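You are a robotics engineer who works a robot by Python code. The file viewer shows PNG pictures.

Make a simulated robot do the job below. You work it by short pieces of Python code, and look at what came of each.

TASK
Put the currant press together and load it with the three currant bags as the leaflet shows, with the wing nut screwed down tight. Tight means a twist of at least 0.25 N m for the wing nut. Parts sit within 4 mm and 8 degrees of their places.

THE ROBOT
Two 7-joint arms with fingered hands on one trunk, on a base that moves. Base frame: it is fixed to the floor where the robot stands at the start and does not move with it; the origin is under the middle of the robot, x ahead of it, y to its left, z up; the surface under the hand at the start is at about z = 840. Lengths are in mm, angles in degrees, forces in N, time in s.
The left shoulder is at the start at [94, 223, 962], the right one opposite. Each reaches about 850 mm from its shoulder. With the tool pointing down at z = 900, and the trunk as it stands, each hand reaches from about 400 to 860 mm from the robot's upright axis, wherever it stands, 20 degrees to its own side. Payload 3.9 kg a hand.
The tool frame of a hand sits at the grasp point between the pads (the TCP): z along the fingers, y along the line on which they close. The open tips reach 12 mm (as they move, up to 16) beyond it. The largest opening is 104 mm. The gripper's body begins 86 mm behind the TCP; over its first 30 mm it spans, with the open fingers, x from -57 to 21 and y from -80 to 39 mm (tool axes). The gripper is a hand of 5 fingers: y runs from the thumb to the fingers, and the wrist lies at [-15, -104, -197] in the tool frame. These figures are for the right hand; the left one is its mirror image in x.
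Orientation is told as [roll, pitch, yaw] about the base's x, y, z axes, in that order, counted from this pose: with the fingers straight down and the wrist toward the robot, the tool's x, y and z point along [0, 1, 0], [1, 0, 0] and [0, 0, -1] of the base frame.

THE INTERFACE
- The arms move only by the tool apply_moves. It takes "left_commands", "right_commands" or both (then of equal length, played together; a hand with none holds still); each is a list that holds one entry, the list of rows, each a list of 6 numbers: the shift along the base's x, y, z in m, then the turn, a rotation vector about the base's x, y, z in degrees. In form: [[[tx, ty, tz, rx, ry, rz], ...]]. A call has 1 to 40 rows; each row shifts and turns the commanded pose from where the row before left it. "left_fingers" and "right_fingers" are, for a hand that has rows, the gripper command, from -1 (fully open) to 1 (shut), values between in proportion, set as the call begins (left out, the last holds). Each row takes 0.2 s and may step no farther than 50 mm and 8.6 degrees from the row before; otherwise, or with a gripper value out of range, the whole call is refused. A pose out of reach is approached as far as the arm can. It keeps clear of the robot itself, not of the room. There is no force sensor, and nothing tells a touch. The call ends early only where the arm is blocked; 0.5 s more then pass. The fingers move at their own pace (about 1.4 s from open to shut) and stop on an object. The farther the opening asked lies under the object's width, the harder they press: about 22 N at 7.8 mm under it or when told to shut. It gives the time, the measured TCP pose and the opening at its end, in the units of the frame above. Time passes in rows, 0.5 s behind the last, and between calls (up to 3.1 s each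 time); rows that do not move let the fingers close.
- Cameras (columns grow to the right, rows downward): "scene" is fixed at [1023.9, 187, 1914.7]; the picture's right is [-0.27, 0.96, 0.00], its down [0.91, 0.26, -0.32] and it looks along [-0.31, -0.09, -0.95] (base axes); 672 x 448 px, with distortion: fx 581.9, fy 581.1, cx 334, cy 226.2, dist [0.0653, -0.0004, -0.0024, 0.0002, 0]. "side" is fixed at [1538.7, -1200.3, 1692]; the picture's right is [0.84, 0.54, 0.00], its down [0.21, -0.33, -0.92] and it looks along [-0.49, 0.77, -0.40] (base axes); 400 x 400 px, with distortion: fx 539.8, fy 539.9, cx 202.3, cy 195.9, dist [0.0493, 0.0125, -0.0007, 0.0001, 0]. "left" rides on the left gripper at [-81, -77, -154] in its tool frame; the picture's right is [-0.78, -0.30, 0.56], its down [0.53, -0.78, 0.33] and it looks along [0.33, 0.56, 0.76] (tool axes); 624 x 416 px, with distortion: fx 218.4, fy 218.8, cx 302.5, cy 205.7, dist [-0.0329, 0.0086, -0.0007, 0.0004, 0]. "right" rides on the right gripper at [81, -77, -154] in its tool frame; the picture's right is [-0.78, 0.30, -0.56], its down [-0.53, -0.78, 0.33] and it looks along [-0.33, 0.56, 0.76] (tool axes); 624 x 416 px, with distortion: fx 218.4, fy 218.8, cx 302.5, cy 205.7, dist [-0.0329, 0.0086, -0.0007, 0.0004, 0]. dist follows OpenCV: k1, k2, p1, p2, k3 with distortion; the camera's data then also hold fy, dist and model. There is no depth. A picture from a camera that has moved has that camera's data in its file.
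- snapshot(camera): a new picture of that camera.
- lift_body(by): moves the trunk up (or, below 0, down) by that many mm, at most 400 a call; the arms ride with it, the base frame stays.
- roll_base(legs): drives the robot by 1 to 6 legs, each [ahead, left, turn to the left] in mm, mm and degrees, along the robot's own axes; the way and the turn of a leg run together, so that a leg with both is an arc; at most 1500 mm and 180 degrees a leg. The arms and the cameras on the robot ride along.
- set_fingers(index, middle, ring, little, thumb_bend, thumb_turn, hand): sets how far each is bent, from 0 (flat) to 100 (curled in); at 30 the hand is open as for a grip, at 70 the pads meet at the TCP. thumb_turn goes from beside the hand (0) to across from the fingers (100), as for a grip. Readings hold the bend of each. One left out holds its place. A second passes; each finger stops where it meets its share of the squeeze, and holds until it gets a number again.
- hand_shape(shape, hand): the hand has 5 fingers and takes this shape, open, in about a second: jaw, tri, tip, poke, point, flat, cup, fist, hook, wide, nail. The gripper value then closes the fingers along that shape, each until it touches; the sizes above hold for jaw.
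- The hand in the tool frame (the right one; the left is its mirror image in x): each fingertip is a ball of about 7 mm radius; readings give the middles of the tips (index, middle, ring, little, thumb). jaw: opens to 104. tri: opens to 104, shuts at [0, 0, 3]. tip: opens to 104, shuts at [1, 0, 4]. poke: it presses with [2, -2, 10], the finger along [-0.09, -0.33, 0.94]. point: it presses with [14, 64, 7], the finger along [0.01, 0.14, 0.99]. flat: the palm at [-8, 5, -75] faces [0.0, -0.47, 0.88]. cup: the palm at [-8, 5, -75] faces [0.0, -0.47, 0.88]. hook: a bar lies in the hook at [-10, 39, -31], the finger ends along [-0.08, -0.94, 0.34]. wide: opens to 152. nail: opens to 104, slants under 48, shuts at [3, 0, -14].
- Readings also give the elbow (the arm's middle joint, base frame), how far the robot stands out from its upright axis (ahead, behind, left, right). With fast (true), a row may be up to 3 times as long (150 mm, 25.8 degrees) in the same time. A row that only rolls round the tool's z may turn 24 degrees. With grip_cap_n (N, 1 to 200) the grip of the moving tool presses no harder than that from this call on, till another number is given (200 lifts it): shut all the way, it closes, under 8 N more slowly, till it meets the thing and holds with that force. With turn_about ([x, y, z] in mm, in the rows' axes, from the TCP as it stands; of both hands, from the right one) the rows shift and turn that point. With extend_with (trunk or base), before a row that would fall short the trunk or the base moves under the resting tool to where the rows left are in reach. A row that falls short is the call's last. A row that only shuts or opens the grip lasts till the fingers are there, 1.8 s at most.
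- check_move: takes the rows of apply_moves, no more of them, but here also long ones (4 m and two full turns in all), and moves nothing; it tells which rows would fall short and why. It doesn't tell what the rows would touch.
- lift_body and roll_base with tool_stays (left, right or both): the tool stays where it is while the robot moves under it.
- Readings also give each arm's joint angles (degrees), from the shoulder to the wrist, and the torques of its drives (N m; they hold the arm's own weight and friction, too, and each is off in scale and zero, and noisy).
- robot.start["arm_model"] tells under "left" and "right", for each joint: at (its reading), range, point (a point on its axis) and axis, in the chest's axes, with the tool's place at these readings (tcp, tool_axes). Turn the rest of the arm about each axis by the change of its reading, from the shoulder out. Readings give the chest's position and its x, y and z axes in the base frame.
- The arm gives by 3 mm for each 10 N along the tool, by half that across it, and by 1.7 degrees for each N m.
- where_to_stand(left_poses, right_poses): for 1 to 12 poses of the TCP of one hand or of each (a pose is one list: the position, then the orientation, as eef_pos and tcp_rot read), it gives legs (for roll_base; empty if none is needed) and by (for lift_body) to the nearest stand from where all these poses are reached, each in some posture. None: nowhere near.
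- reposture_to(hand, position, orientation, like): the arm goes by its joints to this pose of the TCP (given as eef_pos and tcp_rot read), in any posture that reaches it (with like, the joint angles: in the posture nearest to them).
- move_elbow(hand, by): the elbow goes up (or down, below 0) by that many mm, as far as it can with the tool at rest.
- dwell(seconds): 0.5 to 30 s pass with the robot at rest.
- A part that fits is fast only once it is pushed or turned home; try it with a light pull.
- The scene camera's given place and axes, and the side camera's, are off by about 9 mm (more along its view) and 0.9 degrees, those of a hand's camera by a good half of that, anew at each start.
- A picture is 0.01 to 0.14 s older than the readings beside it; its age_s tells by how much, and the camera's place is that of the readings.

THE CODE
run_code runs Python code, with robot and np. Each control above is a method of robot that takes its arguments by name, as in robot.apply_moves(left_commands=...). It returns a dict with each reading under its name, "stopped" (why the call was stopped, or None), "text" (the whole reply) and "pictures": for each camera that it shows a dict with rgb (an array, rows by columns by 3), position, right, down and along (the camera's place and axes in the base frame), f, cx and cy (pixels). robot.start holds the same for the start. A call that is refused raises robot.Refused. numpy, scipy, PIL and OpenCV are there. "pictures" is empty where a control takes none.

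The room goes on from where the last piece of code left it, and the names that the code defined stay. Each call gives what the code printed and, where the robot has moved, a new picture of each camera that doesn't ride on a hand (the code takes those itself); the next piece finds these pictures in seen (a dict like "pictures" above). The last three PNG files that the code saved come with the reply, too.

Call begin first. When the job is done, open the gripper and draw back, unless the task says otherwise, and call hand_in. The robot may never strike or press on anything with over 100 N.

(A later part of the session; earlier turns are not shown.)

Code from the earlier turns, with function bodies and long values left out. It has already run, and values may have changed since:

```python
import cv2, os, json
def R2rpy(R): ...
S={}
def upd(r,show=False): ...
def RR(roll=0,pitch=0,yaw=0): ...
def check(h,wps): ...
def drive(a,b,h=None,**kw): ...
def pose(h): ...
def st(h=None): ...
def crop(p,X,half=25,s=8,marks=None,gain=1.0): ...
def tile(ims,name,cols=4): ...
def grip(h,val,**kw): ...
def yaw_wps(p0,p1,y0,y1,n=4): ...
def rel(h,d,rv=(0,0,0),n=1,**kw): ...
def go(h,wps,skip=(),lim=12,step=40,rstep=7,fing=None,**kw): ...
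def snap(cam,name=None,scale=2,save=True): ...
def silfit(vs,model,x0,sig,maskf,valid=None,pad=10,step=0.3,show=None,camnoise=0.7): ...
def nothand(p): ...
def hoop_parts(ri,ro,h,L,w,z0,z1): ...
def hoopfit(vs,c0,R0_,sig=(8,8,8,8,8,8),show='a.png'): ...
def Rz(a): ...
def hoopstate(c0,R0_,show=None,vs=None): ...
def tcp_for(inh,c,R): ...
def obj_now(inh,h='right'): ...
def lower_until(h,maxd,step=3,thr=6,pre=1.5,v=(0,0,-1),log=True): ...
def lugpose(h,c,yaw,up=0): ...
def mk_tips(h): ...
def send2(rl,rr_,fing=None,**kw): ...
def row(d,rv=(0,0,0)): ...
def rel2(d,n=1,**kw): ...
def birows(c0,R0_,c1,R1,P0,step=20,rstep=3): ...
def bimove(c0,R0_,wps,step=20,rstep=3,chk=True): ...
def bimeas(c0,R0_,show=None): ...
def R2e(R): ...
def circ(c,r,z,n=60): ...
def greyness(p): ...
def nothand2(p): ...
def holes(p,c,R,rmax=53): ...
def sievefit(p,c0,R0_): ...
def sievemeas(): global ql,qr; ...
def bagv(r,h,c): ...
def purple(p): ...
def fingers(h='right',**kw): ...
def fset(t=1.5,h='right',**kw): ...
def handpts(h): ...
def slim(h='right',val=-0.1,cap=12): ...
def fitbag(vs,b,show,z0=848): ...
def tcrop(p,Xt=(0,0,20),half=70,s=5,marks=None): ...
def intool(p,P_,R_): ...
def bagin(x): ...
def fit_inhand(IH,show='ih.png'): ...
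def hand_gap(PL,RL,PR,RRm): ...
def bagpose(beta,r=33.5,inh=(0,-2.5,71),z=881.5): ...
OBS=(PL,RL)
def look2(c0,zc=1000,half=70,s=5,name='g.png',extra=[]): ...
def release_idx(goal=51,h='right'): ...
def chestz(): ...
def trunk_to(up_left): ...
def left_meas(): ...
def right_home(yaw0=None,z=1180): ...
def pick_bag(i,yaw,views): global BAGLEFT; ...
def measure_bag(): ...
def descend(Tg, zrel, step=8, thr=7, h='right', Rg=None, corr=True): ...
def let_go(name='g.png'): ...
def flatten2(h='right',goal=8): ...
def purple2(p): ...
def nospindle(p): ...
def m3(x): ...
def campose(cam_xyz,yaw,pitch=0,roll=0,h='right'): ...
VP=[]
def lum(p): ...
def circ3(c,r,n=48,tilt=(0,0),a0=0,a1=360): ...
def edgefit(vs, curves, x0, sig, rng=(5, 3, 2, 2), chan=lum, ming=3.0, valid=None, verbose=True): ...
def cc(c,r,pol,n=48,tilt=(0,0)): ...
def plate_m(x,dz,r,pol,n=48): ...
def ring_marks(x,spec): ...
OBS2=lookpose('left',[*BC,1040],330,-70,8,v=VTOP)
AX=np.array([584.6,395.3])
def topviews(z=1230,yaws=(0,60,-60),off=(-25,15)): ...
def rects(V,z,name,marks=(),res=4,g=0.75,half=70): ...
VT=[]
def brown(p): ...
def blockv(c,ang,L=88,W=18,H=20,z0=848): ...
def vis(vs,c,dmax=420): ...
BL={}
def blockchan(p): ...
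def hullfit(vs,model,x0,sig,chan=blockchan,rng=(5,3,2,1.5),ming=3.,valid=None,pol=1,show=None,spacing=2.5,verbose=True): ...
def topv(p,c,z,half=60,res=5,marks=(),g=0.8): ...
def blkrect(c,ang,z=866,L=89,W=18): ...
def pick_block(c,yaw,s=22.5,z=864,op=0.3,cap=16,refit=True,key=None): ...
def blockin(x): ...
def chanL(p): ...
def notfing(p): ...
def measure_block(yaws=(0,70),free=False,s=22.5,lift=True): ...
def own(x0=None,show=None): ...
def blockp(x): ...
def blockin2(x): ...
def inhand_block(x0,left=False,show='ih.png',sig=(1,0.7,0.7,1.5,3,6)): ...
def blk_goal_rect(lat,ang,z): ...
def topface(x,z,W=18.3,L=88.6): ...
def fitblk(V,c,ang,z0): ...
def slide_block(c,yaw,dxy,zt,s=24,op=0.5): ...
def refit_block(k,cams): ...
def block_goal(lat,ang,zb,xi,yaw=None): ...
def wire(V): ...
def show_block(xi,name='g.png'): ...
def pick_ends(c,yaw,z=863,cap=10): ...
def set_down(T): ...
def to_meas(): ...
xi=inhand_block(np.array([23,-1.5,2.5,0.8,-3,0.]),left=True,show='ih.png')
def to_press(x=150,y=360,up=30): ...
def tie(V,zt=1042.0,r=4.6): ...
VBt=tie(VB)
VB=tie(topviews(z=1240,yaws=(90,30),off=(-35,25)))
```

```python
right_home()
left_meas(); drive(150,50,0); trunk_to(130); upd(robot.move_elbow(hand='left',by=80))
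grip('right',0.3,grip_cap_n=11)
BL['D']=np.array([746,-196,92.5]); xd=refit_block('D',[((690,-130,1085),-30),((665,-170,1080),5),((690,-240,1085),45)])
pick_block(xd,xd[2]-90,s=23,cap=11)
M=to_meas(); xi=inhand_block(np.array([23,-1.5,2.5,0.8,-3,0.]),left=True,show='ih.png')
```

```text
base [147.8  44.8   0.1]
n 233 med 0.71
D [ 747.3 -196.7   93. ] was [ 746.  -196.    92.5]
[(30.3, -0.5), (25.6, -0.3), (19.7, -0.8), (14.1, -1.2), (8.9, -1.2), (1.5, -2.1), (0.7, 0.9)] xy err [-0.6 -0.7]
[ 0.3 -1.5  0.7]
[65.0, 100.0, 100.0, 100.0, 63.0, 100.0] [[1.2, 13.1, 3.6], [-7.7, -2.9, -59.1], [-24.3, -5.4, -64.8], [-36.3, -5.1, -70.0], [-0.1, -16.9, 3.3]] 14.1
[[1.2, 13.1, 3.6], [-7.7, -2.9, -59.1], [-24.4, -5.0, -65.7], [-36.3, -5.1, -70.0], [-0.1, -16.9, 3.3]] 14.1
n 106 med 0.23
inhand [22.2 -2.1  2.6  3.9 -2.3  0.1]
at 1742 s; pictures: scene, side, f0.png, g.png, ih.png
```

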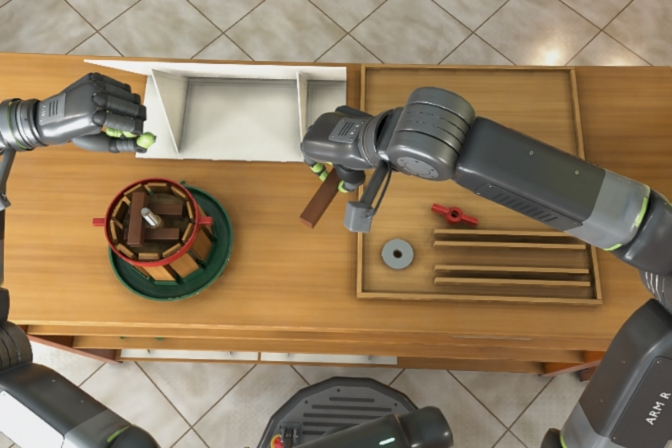

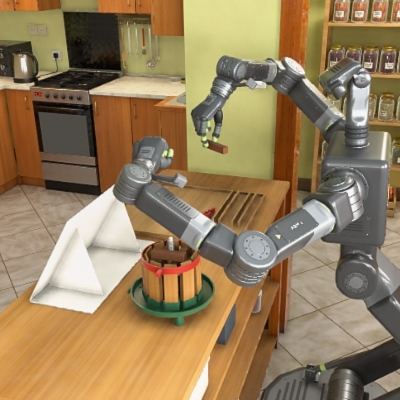

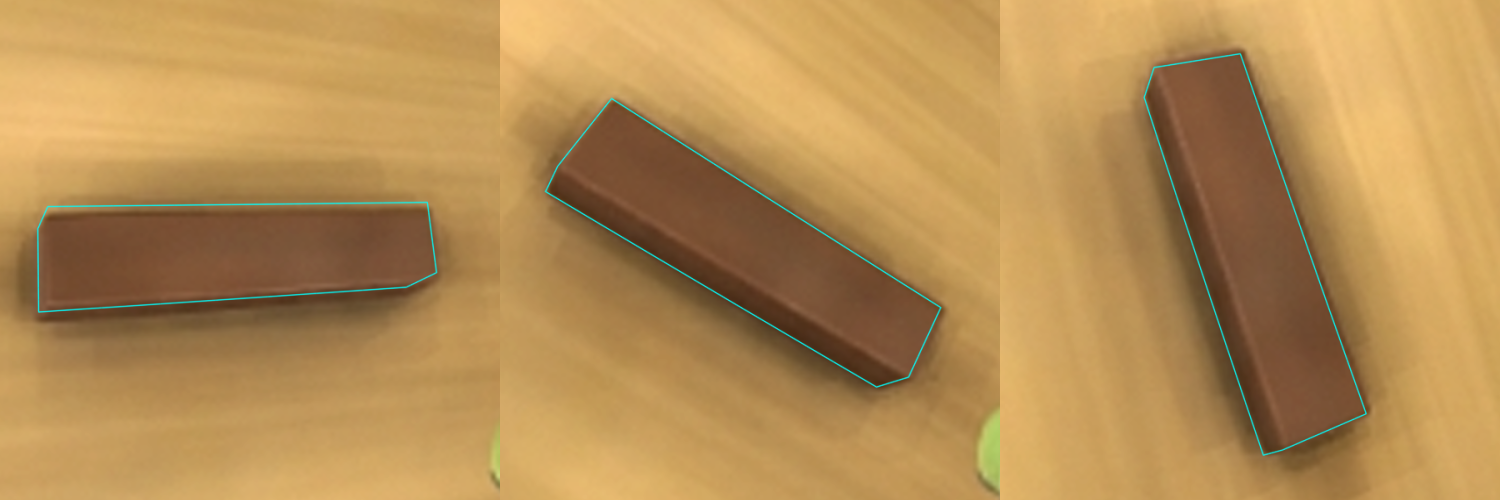

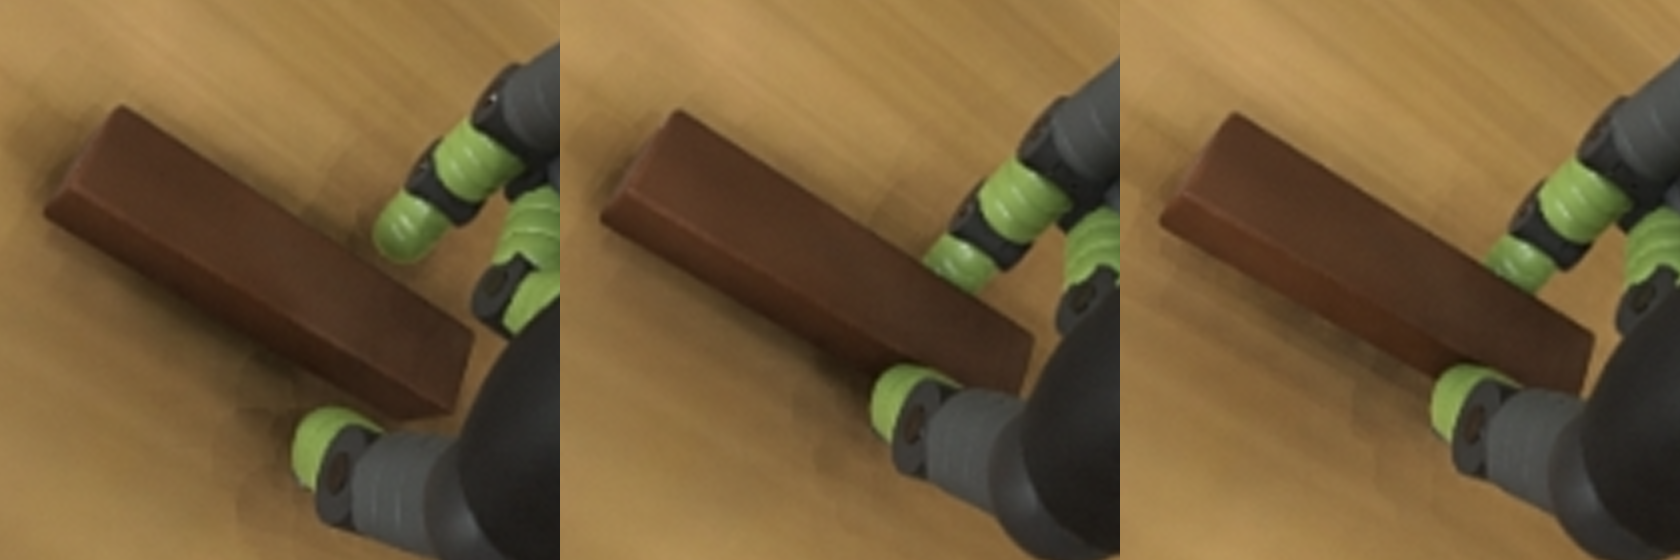

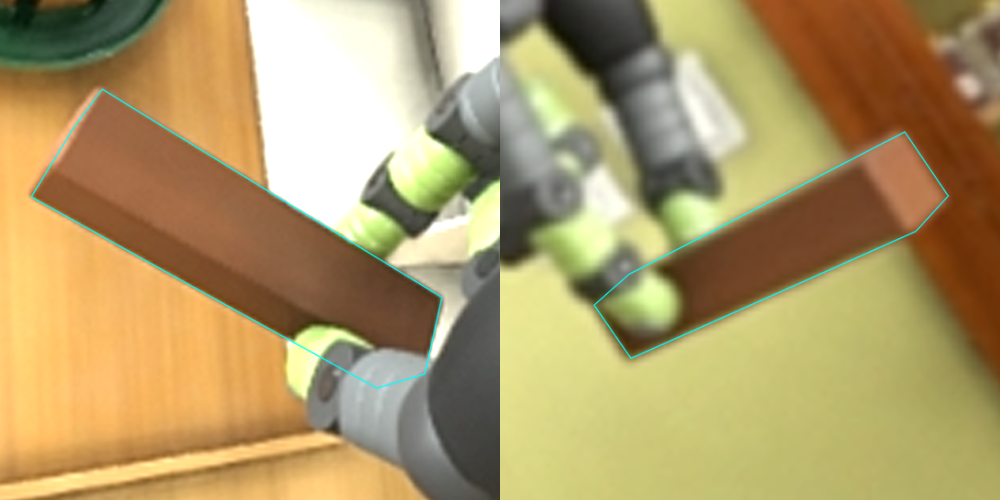

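```python
to_press(); xi[0]=22.8
cB,(Tb,Rb)=block_goal(22.5,-88.8,992,xi,yaw=91.2); print(cB,Tb,R2rpy(Rb))
wps=yaw_wps(pose('right')[0],Tb+[0,0,140],60,91.2,2)
t=check('right',wps+[(Tb+[0,0,80],Rb),(Tb+[0,0,-8],Rb)]).split('\n')[0]; print(t,hand_gap(*OBS,Tb,Rb))
if t.startswith('every'):
    go('right',[w+(20,) for w in wps],rstep=4); go('right',[(Tb+[0,0,75],Rb,12)],rstep=2,skip=('spindle',)); upd(robot.dwell(seconds=0.5))
    show_block(xi,'f0.png'); hit=descend(Tb,8,step=6,thr=4.5); upd(robot.dwell(seconds=0.5)); show_block(xi); print(pose('right')[0]-Tb,S['right_fingertips'])
```

```text
base [152.8 351.8   0.3]
[ 585.1  372.8 1001.3] [ 608.   375.1 1007.6] [ 2.3 -3.9 91.3]
every row is in reach 215.09423835218982
[(67.8, 1.7), (60.2, 0.7), (55.5, 0.3), (49.6, -0.3), (44.0, 0.9), (37.5, -0.3), (31.9, -0.3), (25.0, 1.0), (18.8, 0.4), (13.3, 0.2), (7.0, 0.3)] xy err [ 0. -1.]
[-1.4 -0.9  7.1] [[1.5, 11.0, 3.6], [-7.7, -2.9, -59.1], [-24.7, -3.9, -64.9], [-36.3, -5.1, -70.0], [0.8, -16.8, 2.7]]
at 1764 s; pictures: scene, side, f0.png, g.png
```

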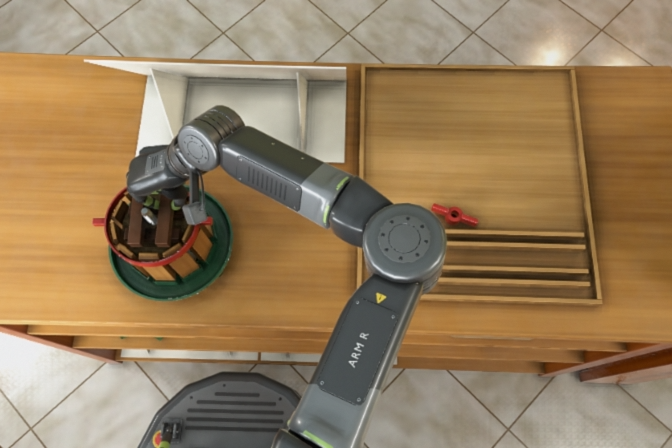

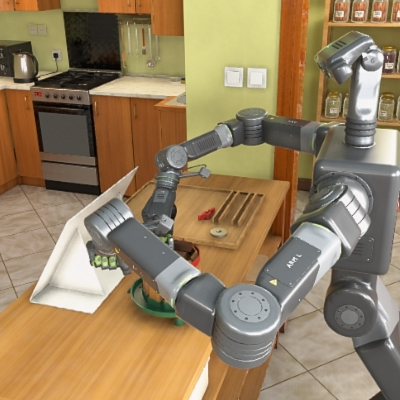

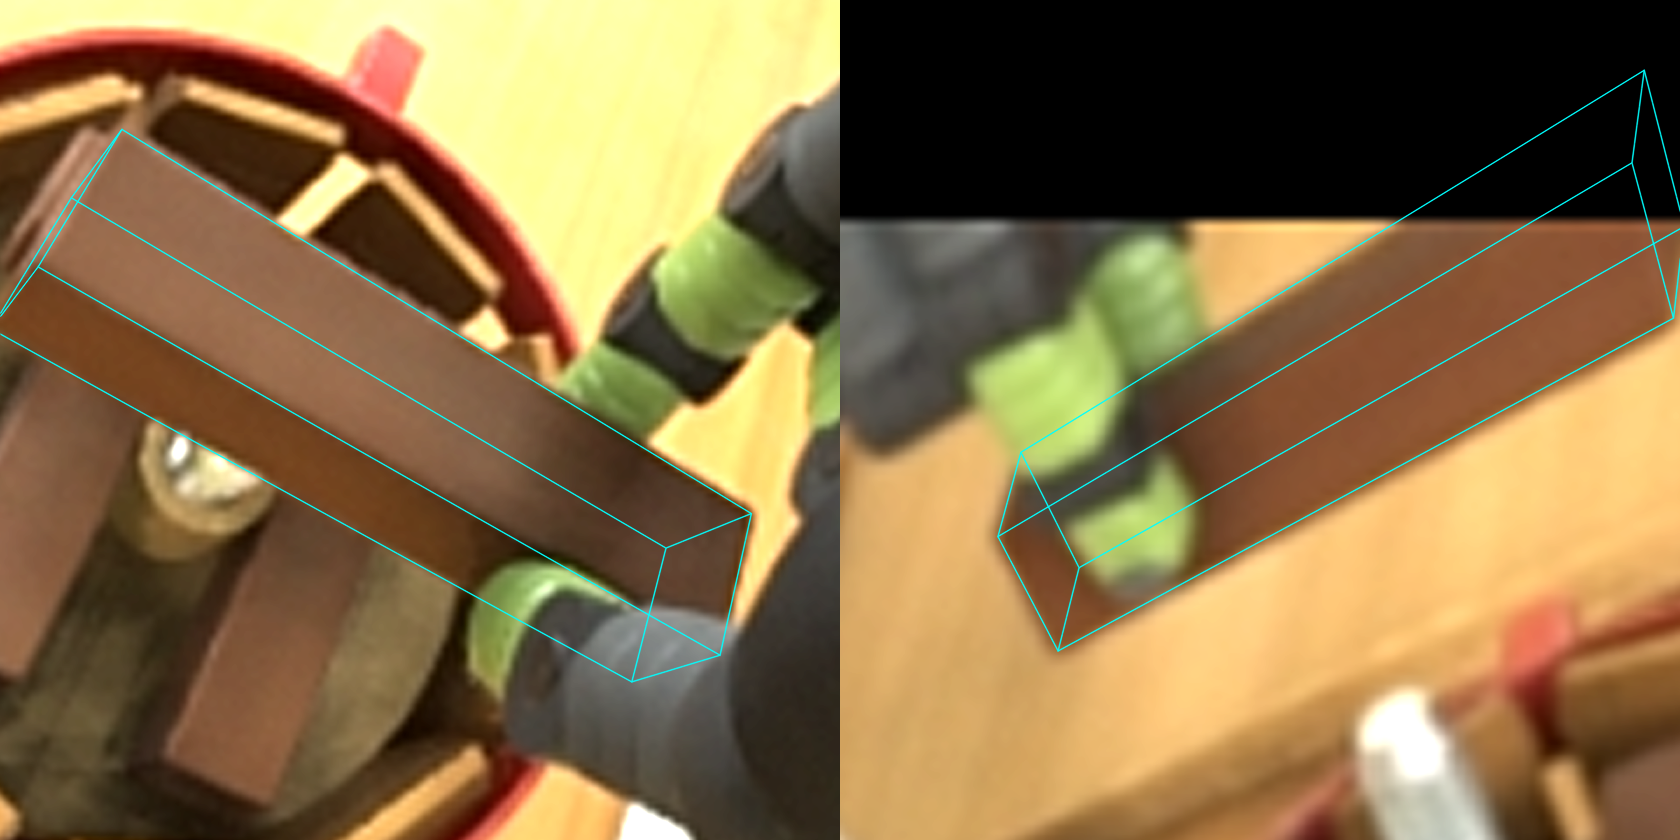

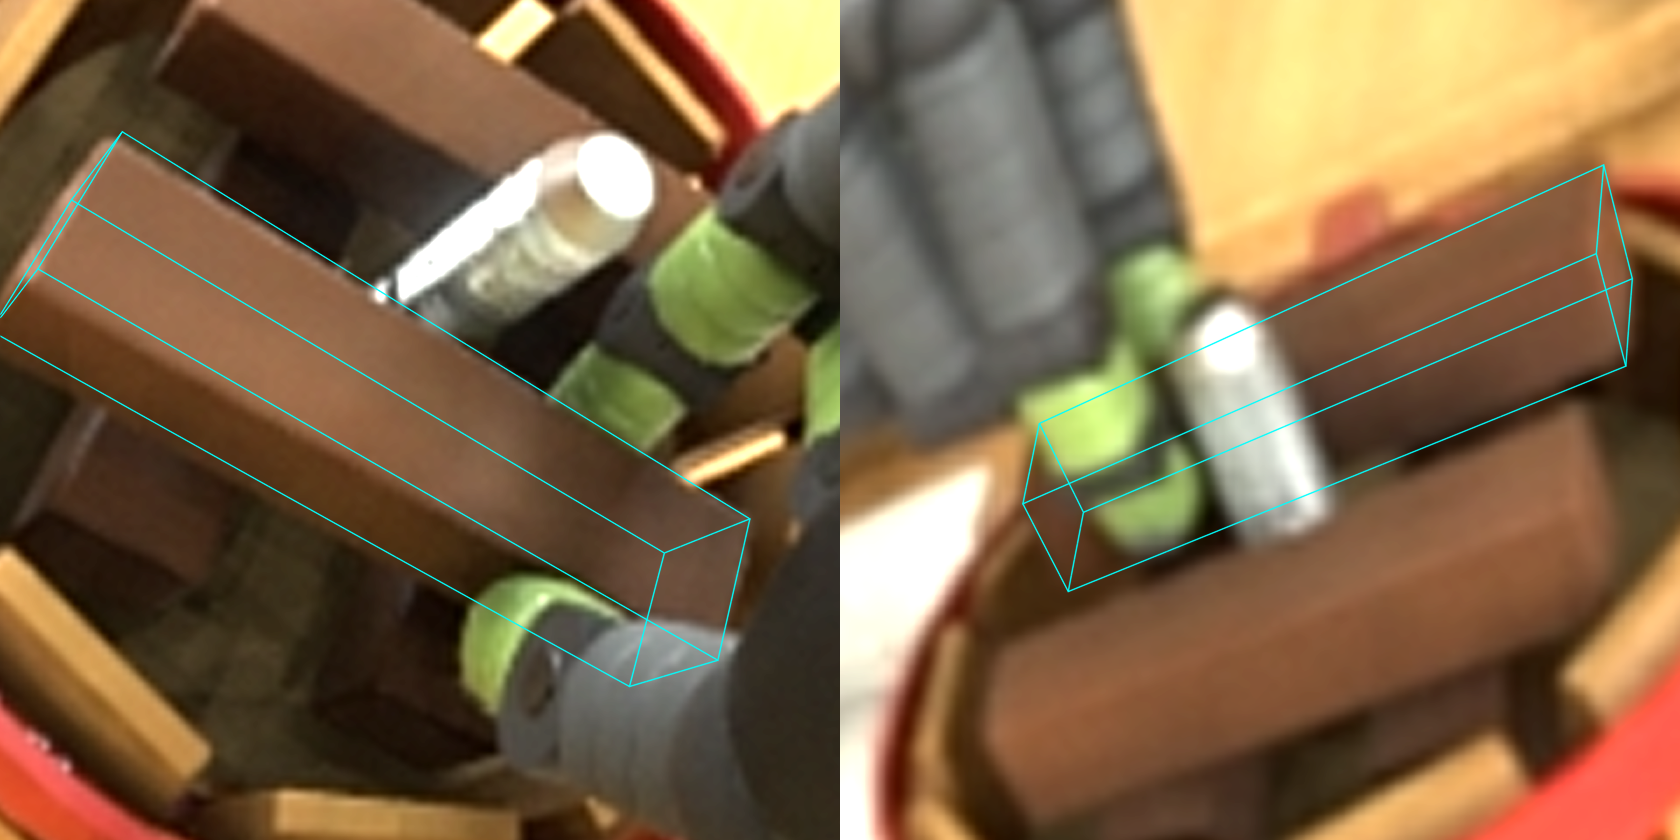

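```python
rel('right',[1.2,1.5,0],n=2)
hit,dz=lower_until('right',11,step=1.3,thr=3.0,pre=1.5); print(hit,pose('right')[0]-Tb)
rel('right',[0,0,0.6]); grip('right',0.48); upd(robot.dwell(seconds=0.7)); print(S['right_opening'],S['right_fingertips'][0],S['right_fingertips'][4])
rel('right',[0,0,20],n=5); rel('right',[0,0,60],n=5)
VB=tie(topviews(z=1240,yaws=(90,30,-30),off=(-35,25)))
rects(VB,1010.5,'g.png',[blk_goal_rect(22.5,91.2,1010),blk_goal_rect(22.5,-88.8,1010),circ(AX,7,1010)])
rects(VB,992,'g2.png',[blk_goal_rect(22.5,181.2,992),blk_goal_rect(22.5,1.2,992),circ(AX,12,992)])
```

```text
[(2.8, 3.3, -1.1), (4.1, 5.1, -0.7), (5.4, 6.3, 1.1), (6.7, 6.6, 1.6), (8.0, 5.8, 3.4)]
True [1.  1.7 2.3]
25.7 [0.3, 20.8, 5.3] [0.0, -21.7, 3.7]
tip seen at [ 1.  -2.6]
tip seen at [ 0.1 -1.8]
tip seen at [-1.4  0.1]
at 1778 s; pictures: scene, side, g.png, g2.png
```

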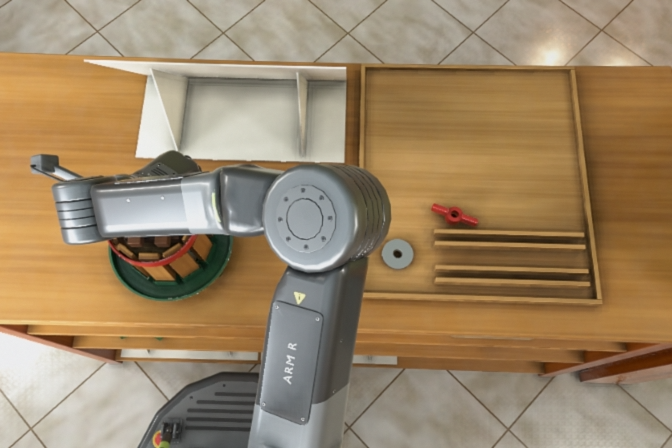

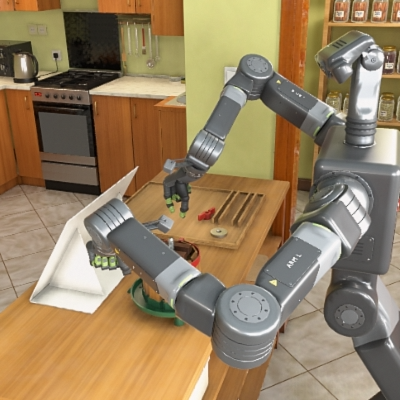

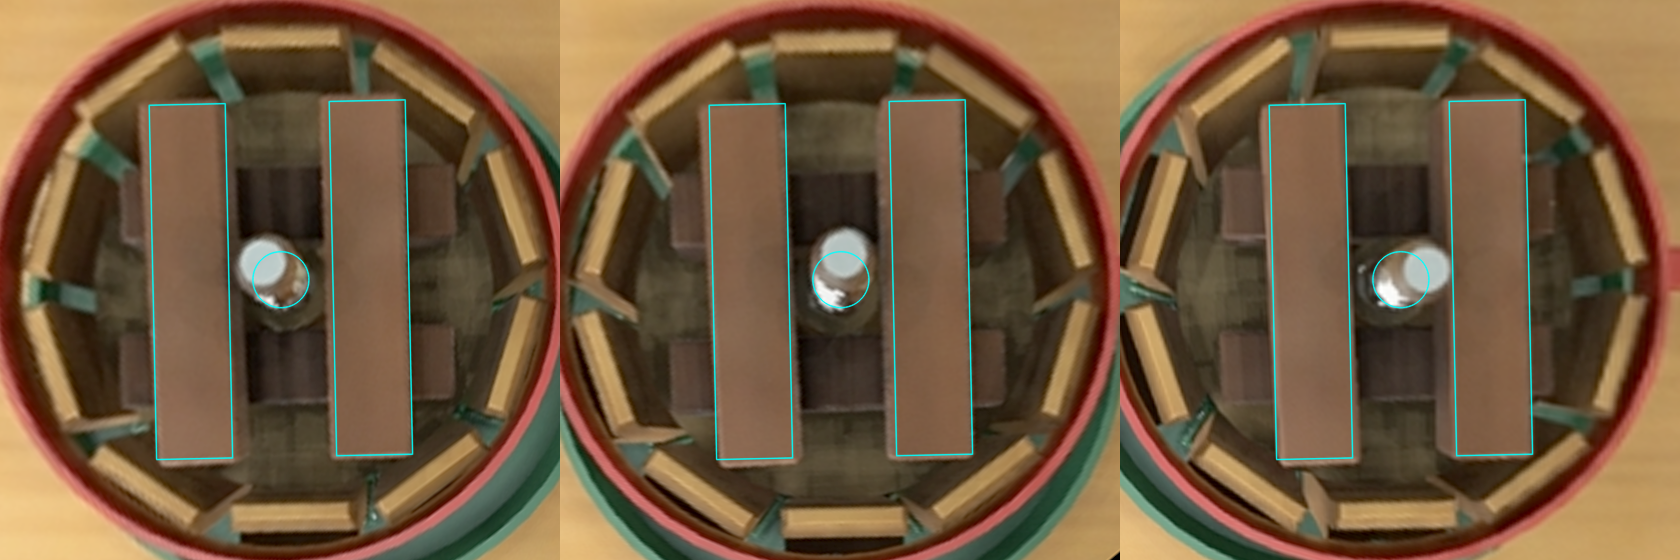

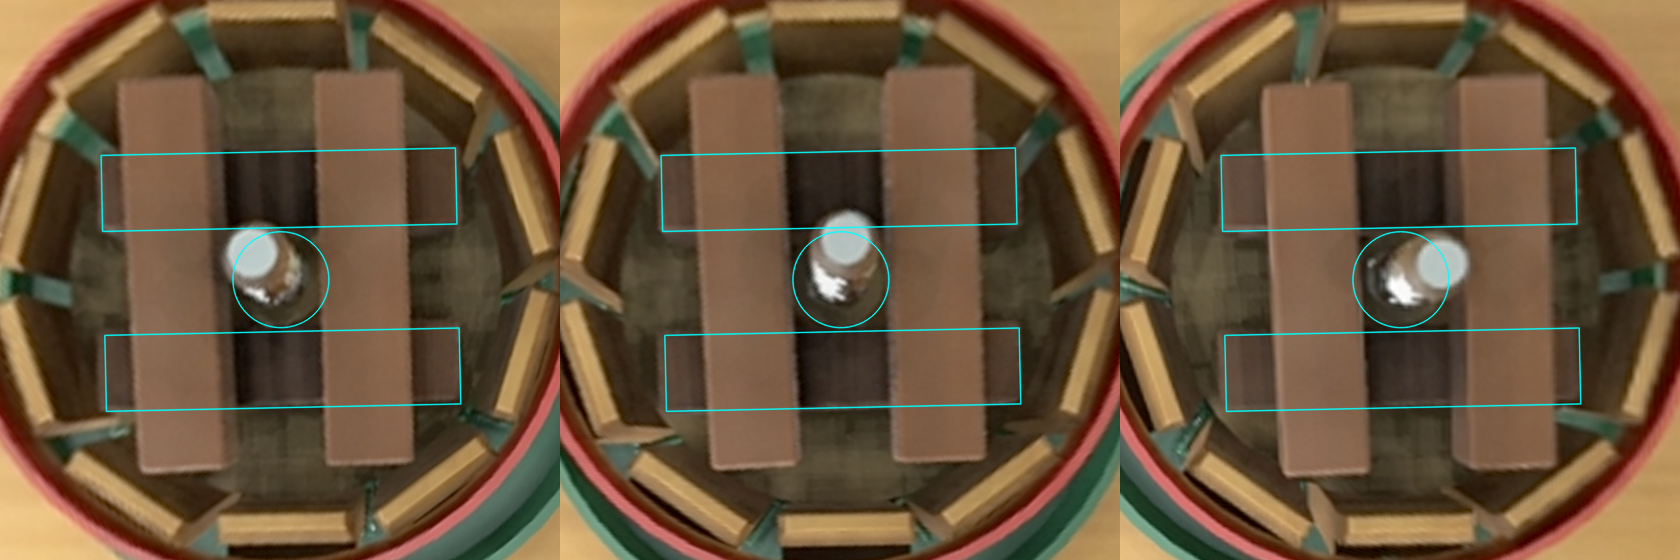

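```python
right_home()
upd(robot.hand_shape(shape='tri',hand='right'))
left_meas(); drive(110,90,0); trunk_to(110); upd(robot.move_elbow(hand='left',by=80)); st()
VW=[]
for c,yaw,pitch in [((540,10,1075),0,0),((560,-75,1070),60,0),((590,30,1075),-50,0),((600,-90,1070),0,0),((640,-80,1070),-50,0),((630,-180,1070),60,0)]:
    P_,R=campose(c,yaw,pitch); t=check('right',[(P_,R)]).split('\n')[0]
    if not t.startswith('every'): print(c,t); continue
    go('right',[(P_,R)]); VW.append(snap('right',save=False))
def grey(p):
    f=cv2.GaussianBlur(p['rgb'].astype(np.float32),(0,0),0.5); return f[...,2]
vs=vis(VW+VT,[584,-21,856],300)[:7]
xw=edgefit(vs,lambda x:[cc(x[:3],x[3],-1),cc(x[:3],x[4],1,24)],[584,-21,857,29,8],[20]*5,chan=grey,rng=(7,4,2,2),valid=nothand2); print(xw)
mk=[circ(xw[:2],xw[3],xw[2]),circ(xw[:2],xw[4],xw[2]),circ(xw[:2],xw[3],848)]
tile([cv2.resize(crop(p,xw[:3],60,4,marks=mk),(420,420)) for p in vs],'g.png',4)
vn=vis(VW+VT+VP,[665,-130,860],330)[:8]
tile([cv2.resize(crop(p,[665,-130,860],65,4),(440,440)) for p in vn],'g2.png',4)
```

```text
base [113.2  92.7   0.1]
left pos [ 587.8  367.1 1224.5] rot [  0.4 -57.2 -82.9] open 0.0 q [72.6, 61.9, -43.7, 76.2, 160.7, -75.4, -65.6] elb [ 298.6  603.1 1122.3]
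right pos [ 551.    27.2 1181.9] rot [ 0.2 -0.2 -0.1] open 96.9 q [136.1, 30.4, -101.1, 108.5, 92.7, -80.7, 77.7] elb [ 349.8 -274.7 1369.7]
base [113.2  92.7   0.1] trunk [-281.0, 110.0] t 1790.9
n 465 med 0.76
[583.3 -23.3 856.6  29.2   8.6]
at 1812 s; pictures: scene, side, g.png, g2.png
```

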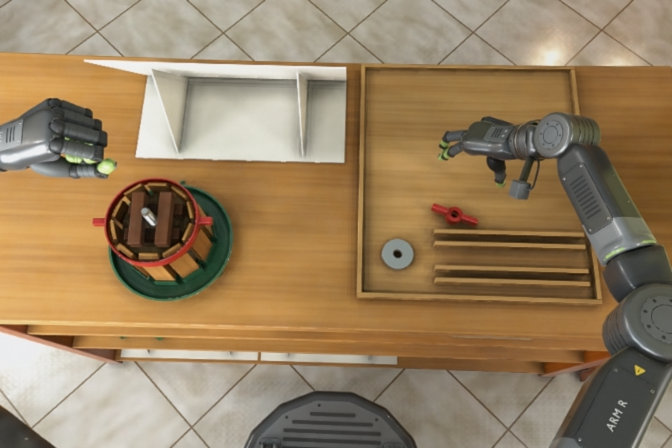

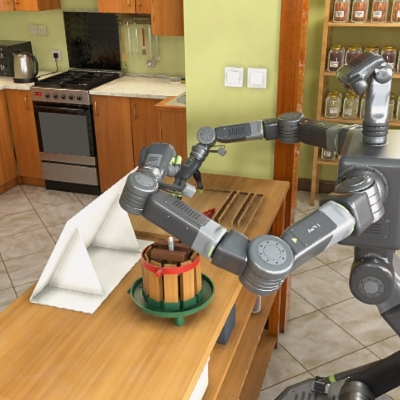

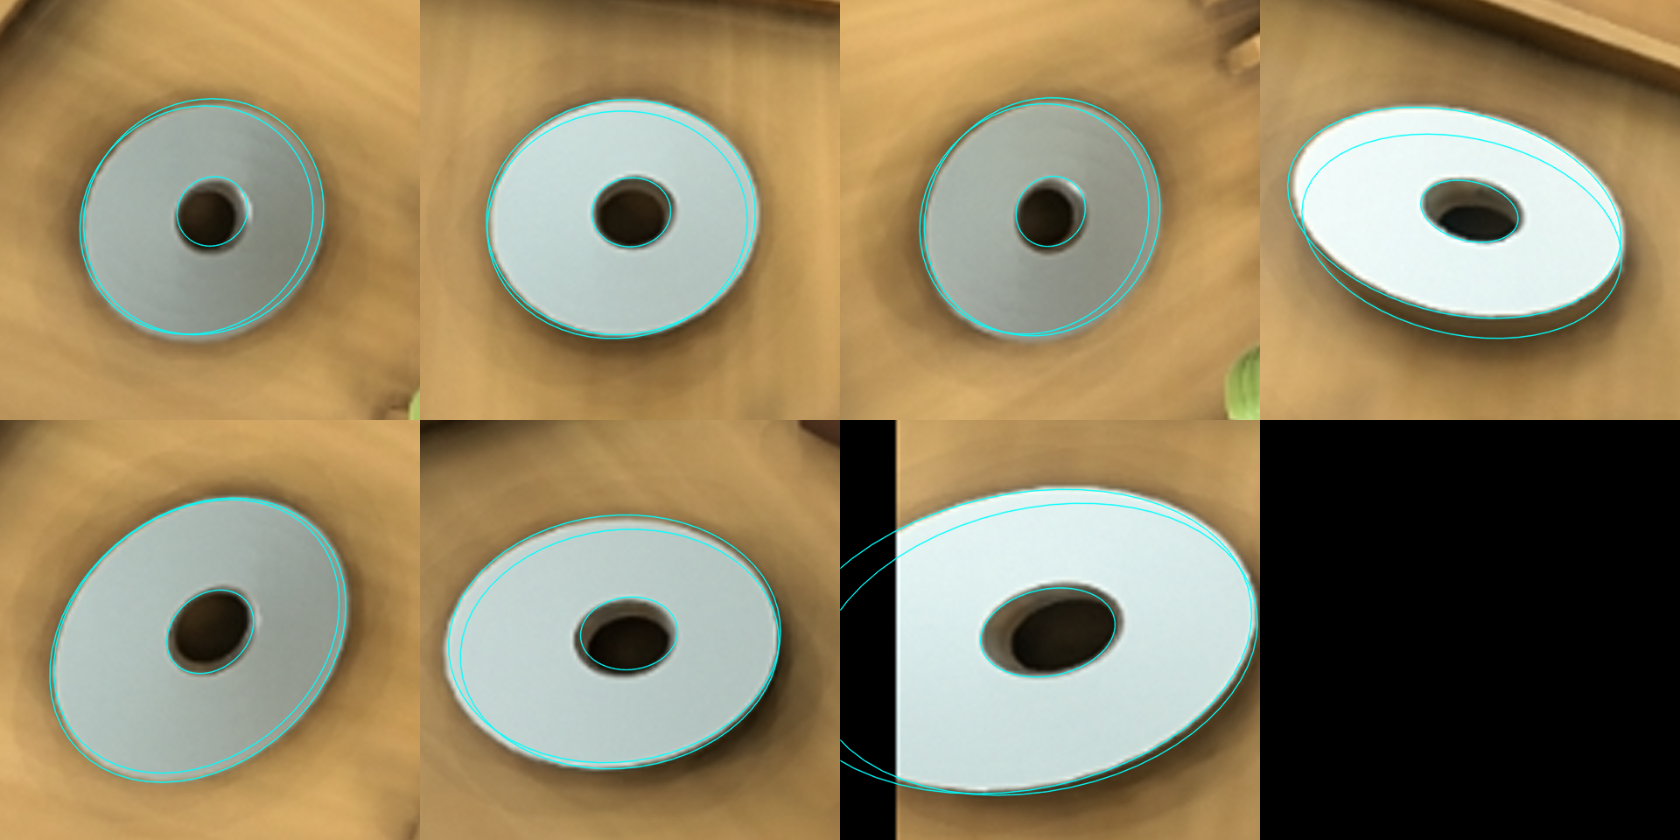

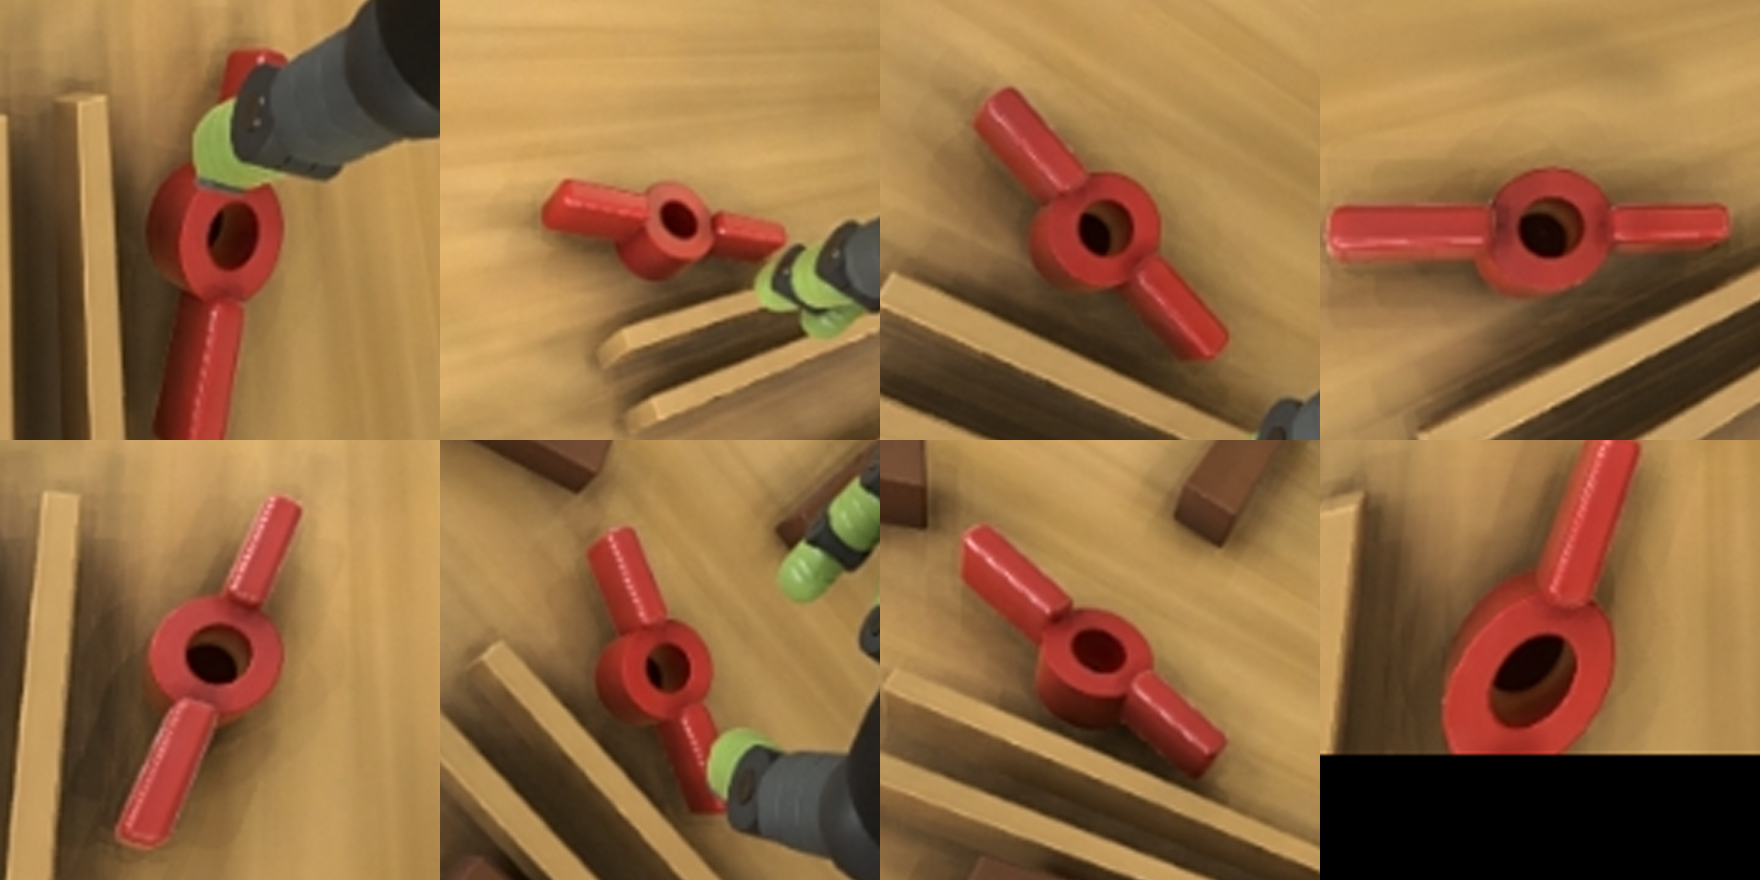

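```python
R=RR(0,0,0); T=np.r_[xw[:2],860]+R@[0,1.0,0]
grip('right',-0.4,grip_cap_n=16)
go('right',[([640,-80,980],RR(0,0,20)),(T+[0,0,80],R),(T+[0,0,40],R)],skip=('tray',)); print(S['right_opening'],S['right_fingertips'])
hit=descend(T,5,step=6,thr=5)
hit,dz=lower_until('right',12,step=1.0,thr=3.0,pre=1.0); print(hit,pose('right')[0]-T)
rel('right',[0,0,1.0])
pa=snap('right',save=False)
grip('right',1,grip_cap_n=16); upd(robot.dwell(seconds=1.0)); print(S['right_bend'],S['right_fingertips'],S['right_opening'])
pb=snap('right',save=False)
rel('right',[0,0,10],n=3); upd(robot.dwell(seconds=1.5)); print(S['right_fingertips'],S['right_opening'])
pc=snap('right',save=False)
tile([tcrop(p,(0,0,8),70,4) for p in (pa,pb,pc)],'g.png',3)
```

```text
72.0 [[7.5, 44.0, 4.3], [-9.2, 44.1, 3.9], [-24.8, -7.2, -56.0], [-35.5, -7.9, -61.8], [0.1, -45.1, 2.6]]
[(31.8, 0.8), (26.0, -1.5), (20.3, -0.8), (14.6, -0.1), (8.5, -3.0), (4.2, -1.4)] xy err [0.2 0.3]
[(2.0, 2.2, -2.0), (3.0, 3.4, -2.0), (4.0, 3.7, -2.9), (5.0, 3.8, -3.6), (6.0, 5.2, -1.2), (7.0, 5.3, -1.5), (8.0, 6.3, 2.5), (9.0, 6.6, 3.9)]
True [ 1.1  0.  -1.5]
[52.0, 53.0, 95.0, 96.0, 49.0, 100.0] [[9.5, 29.9, 4.5], [-8.8, 29.9, 3.3], [-24.8, -7.2, -56.0], [-35.5, -7.9, -61.8], [-0.2, -36.7, 2.8]] 52.2
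[[8.7, 30.3, 4.2], [-8.5, 29.1, 2.7], [-24.8, -4.5, -64.8], [-37.1, -5.9, -69.8], [-0.2, -36.0, 3.4]] 47.9
at 1831 s; pictures: scene, side, g.png
```

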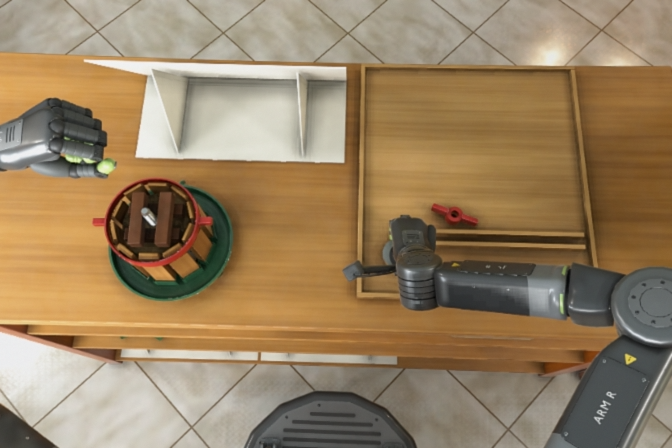

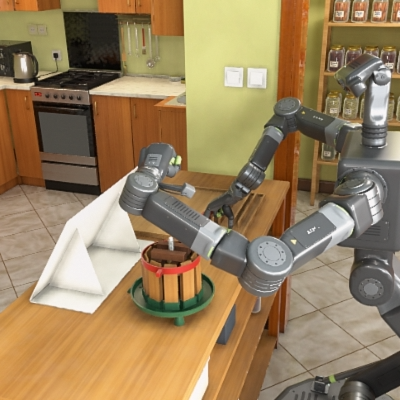

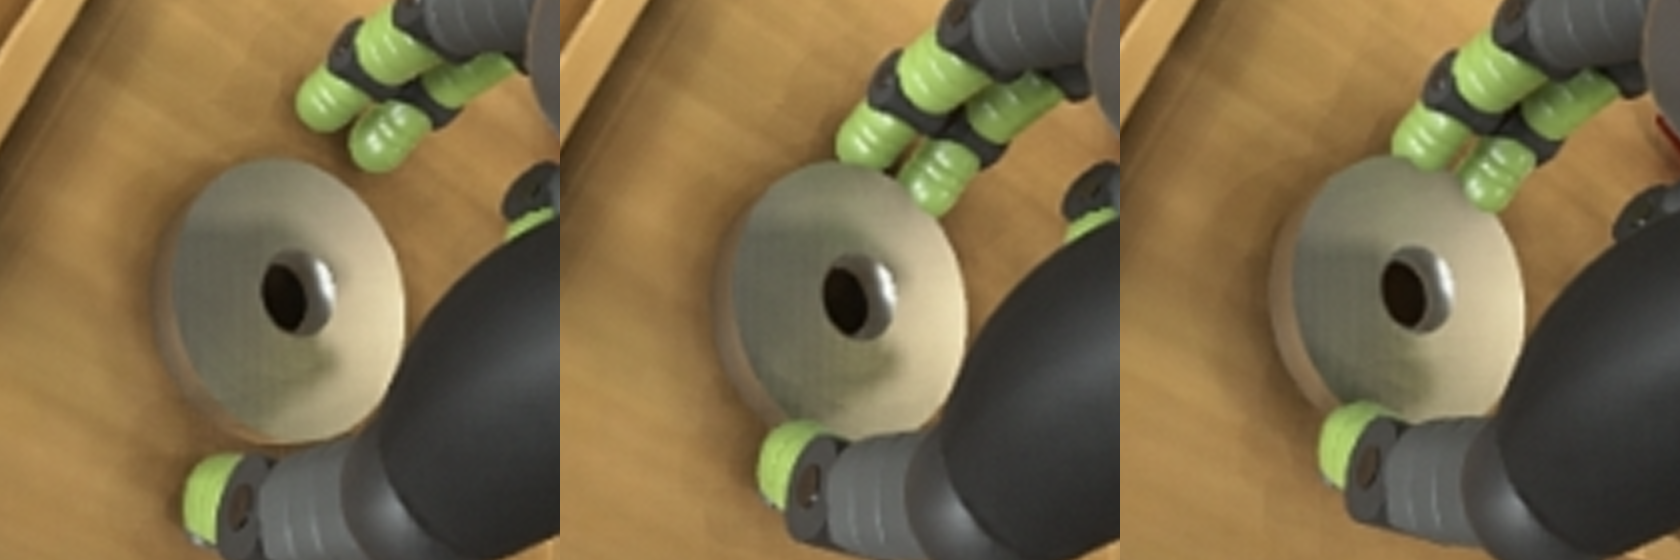

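```python
def washer_fit(q,x0=(0,-2,2.5,0,0)):
    def cur(x): return [plate_m(x,0,29.2,0,60),plate_m(x,0,8.7,0,24)]
    return edgefit([q],cur,np.array(x0,float),[3,3,2,3,3],chan=grey,rng=(4,3,2),valid=notfing,verbose=False)
ims=[]
for i in range(4):
    q=own(); x=washer_fit(q); print(x,S['right_fingertips'][0],S['right_fingertips'][4],S['right_opening']); ims.append(crop(q,[0,0,5],52,4,marks=ring_marks(x,[(0,29.2),(0,8.7),(9,29.2)])))
    rel('right',[0,0,1 if i%2==0 else -1]); upd(robot.dwell(seconds=3))
tile(ims,'g.png',4)
```

```text
[-1.3 -2.6  2.1  0.4 -0.1] [8.7, 30.3, 4.2] [-0.2, -36.0, 3.4] 47.9
[-1.1 -2.8  2.   0.6  0. ] [8.7, 30.3, 4.2] [-0.2, -36.0, 3.4] 47.9
[-1.3 -2.8  2.4  1.5 -1.8] [9.9, 29.5, 3.5] [-0.2, -35.0, 2.5] 46.7
[-1.2 -2.3  2.6  1.1 -1.6] [8.8, 28.9, 3.7] [1.5, -35.3, 2.8] 46.7
at 1845 s; pictures: scene, side, g.png
```

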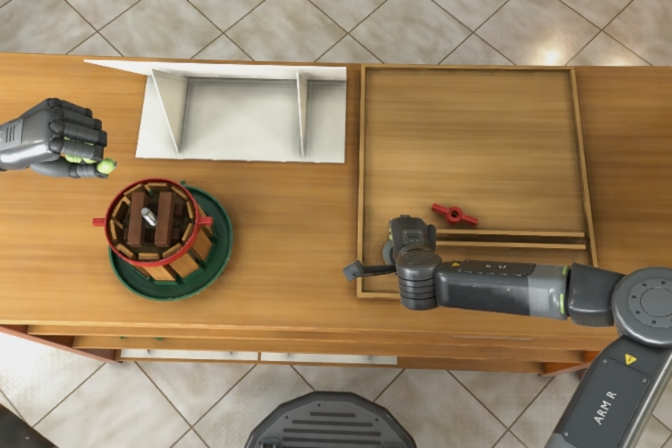

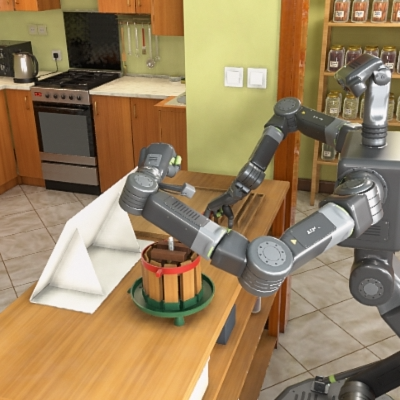

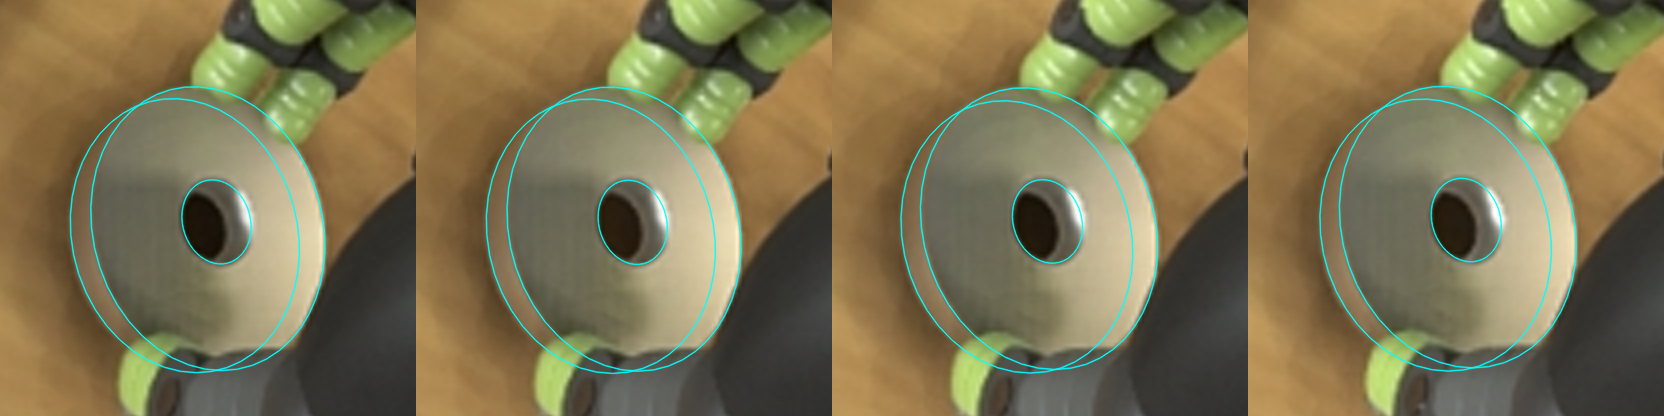

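```python
hit,dz=lower_until('right',14,step=2,thr=3.0,pre=2); print(hit,pose('right')[0]-T)
rel('right',[0,0,0.8]); grip('right',-0.35); upd(robot.dwell(seconds=0.5)); rel('right',[0,0,60],n=4)
drive(125,250,tool_stays='right'); trunk_to(60)
go('left',[(np.r_[OBS2[0][:2]+[0,30],1180],None),(OBS2[0]+[0,30,60],OBS2[1]),OBS2]); st()
INH=np.array([-1.2,-2.6,11.5]); Rb=RR(0,0,1.2); Tb=np.r_[AX,1011.5]-Rb@INH; print(Tb)
print(check('right',[(T,R),(T+[0,0,60],R),([583,150,1090],R),(Tb+[0,0,70],Rb),(Tb+[0,0,-6],Rb)]).split('\n')[0],hand_gap(*OBS2,Tb,Rb))
q=snap('right',save=False); xw2=edgefit([q],lambda x:[cc([*x,857],29.2,-1),cc([*x,857],8.7,1,24)],xw[:2],[20]*2,chan=grey,rng=(5,3,2),valid=nothand2); print(xw2)
tile([crop(q,[*xw2,857],60,5,marks=[circ(xw2,29.2,857),circ(xw2,8.7,857)])],'g.png',1)
```

```text
[(4.0, 3.2, 1.3), (6.0, 5.4, -1.7), (8.0, 5.6, 1.9), (10.0, 6.0, 7.4)]
True [-0.4 -0.6 -0.2]
base [122.5 248.1   0. ]
left pos [619.7 620.7 996.4] rot [ -0.1 -31.7 -58.1] open 0.0 q [35.3, 67.3, -31.9, 77.3, 136.1, -61.1, -77.0] elb [ 225.3  770.7 1113.5]
right pos [583.8 -26.6 918.2] rot [-0.  -0.1  0. ] open 71.9 q [106.3, 61.1, -129.2, 117.1, 43.7, -48.3, 78.5] elb [ 306.7 -252.6 1249.7]
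base [122.5 248.    0. ] trunk [-332.0, 60.0] t 1860.4
[ 587.2  396.6 1023. ]
every row is in reach 168.57806429088262
n 66 med 0.01
[584.9 -25.2]
at 1860 s; pictures: scene, side, g.png
```

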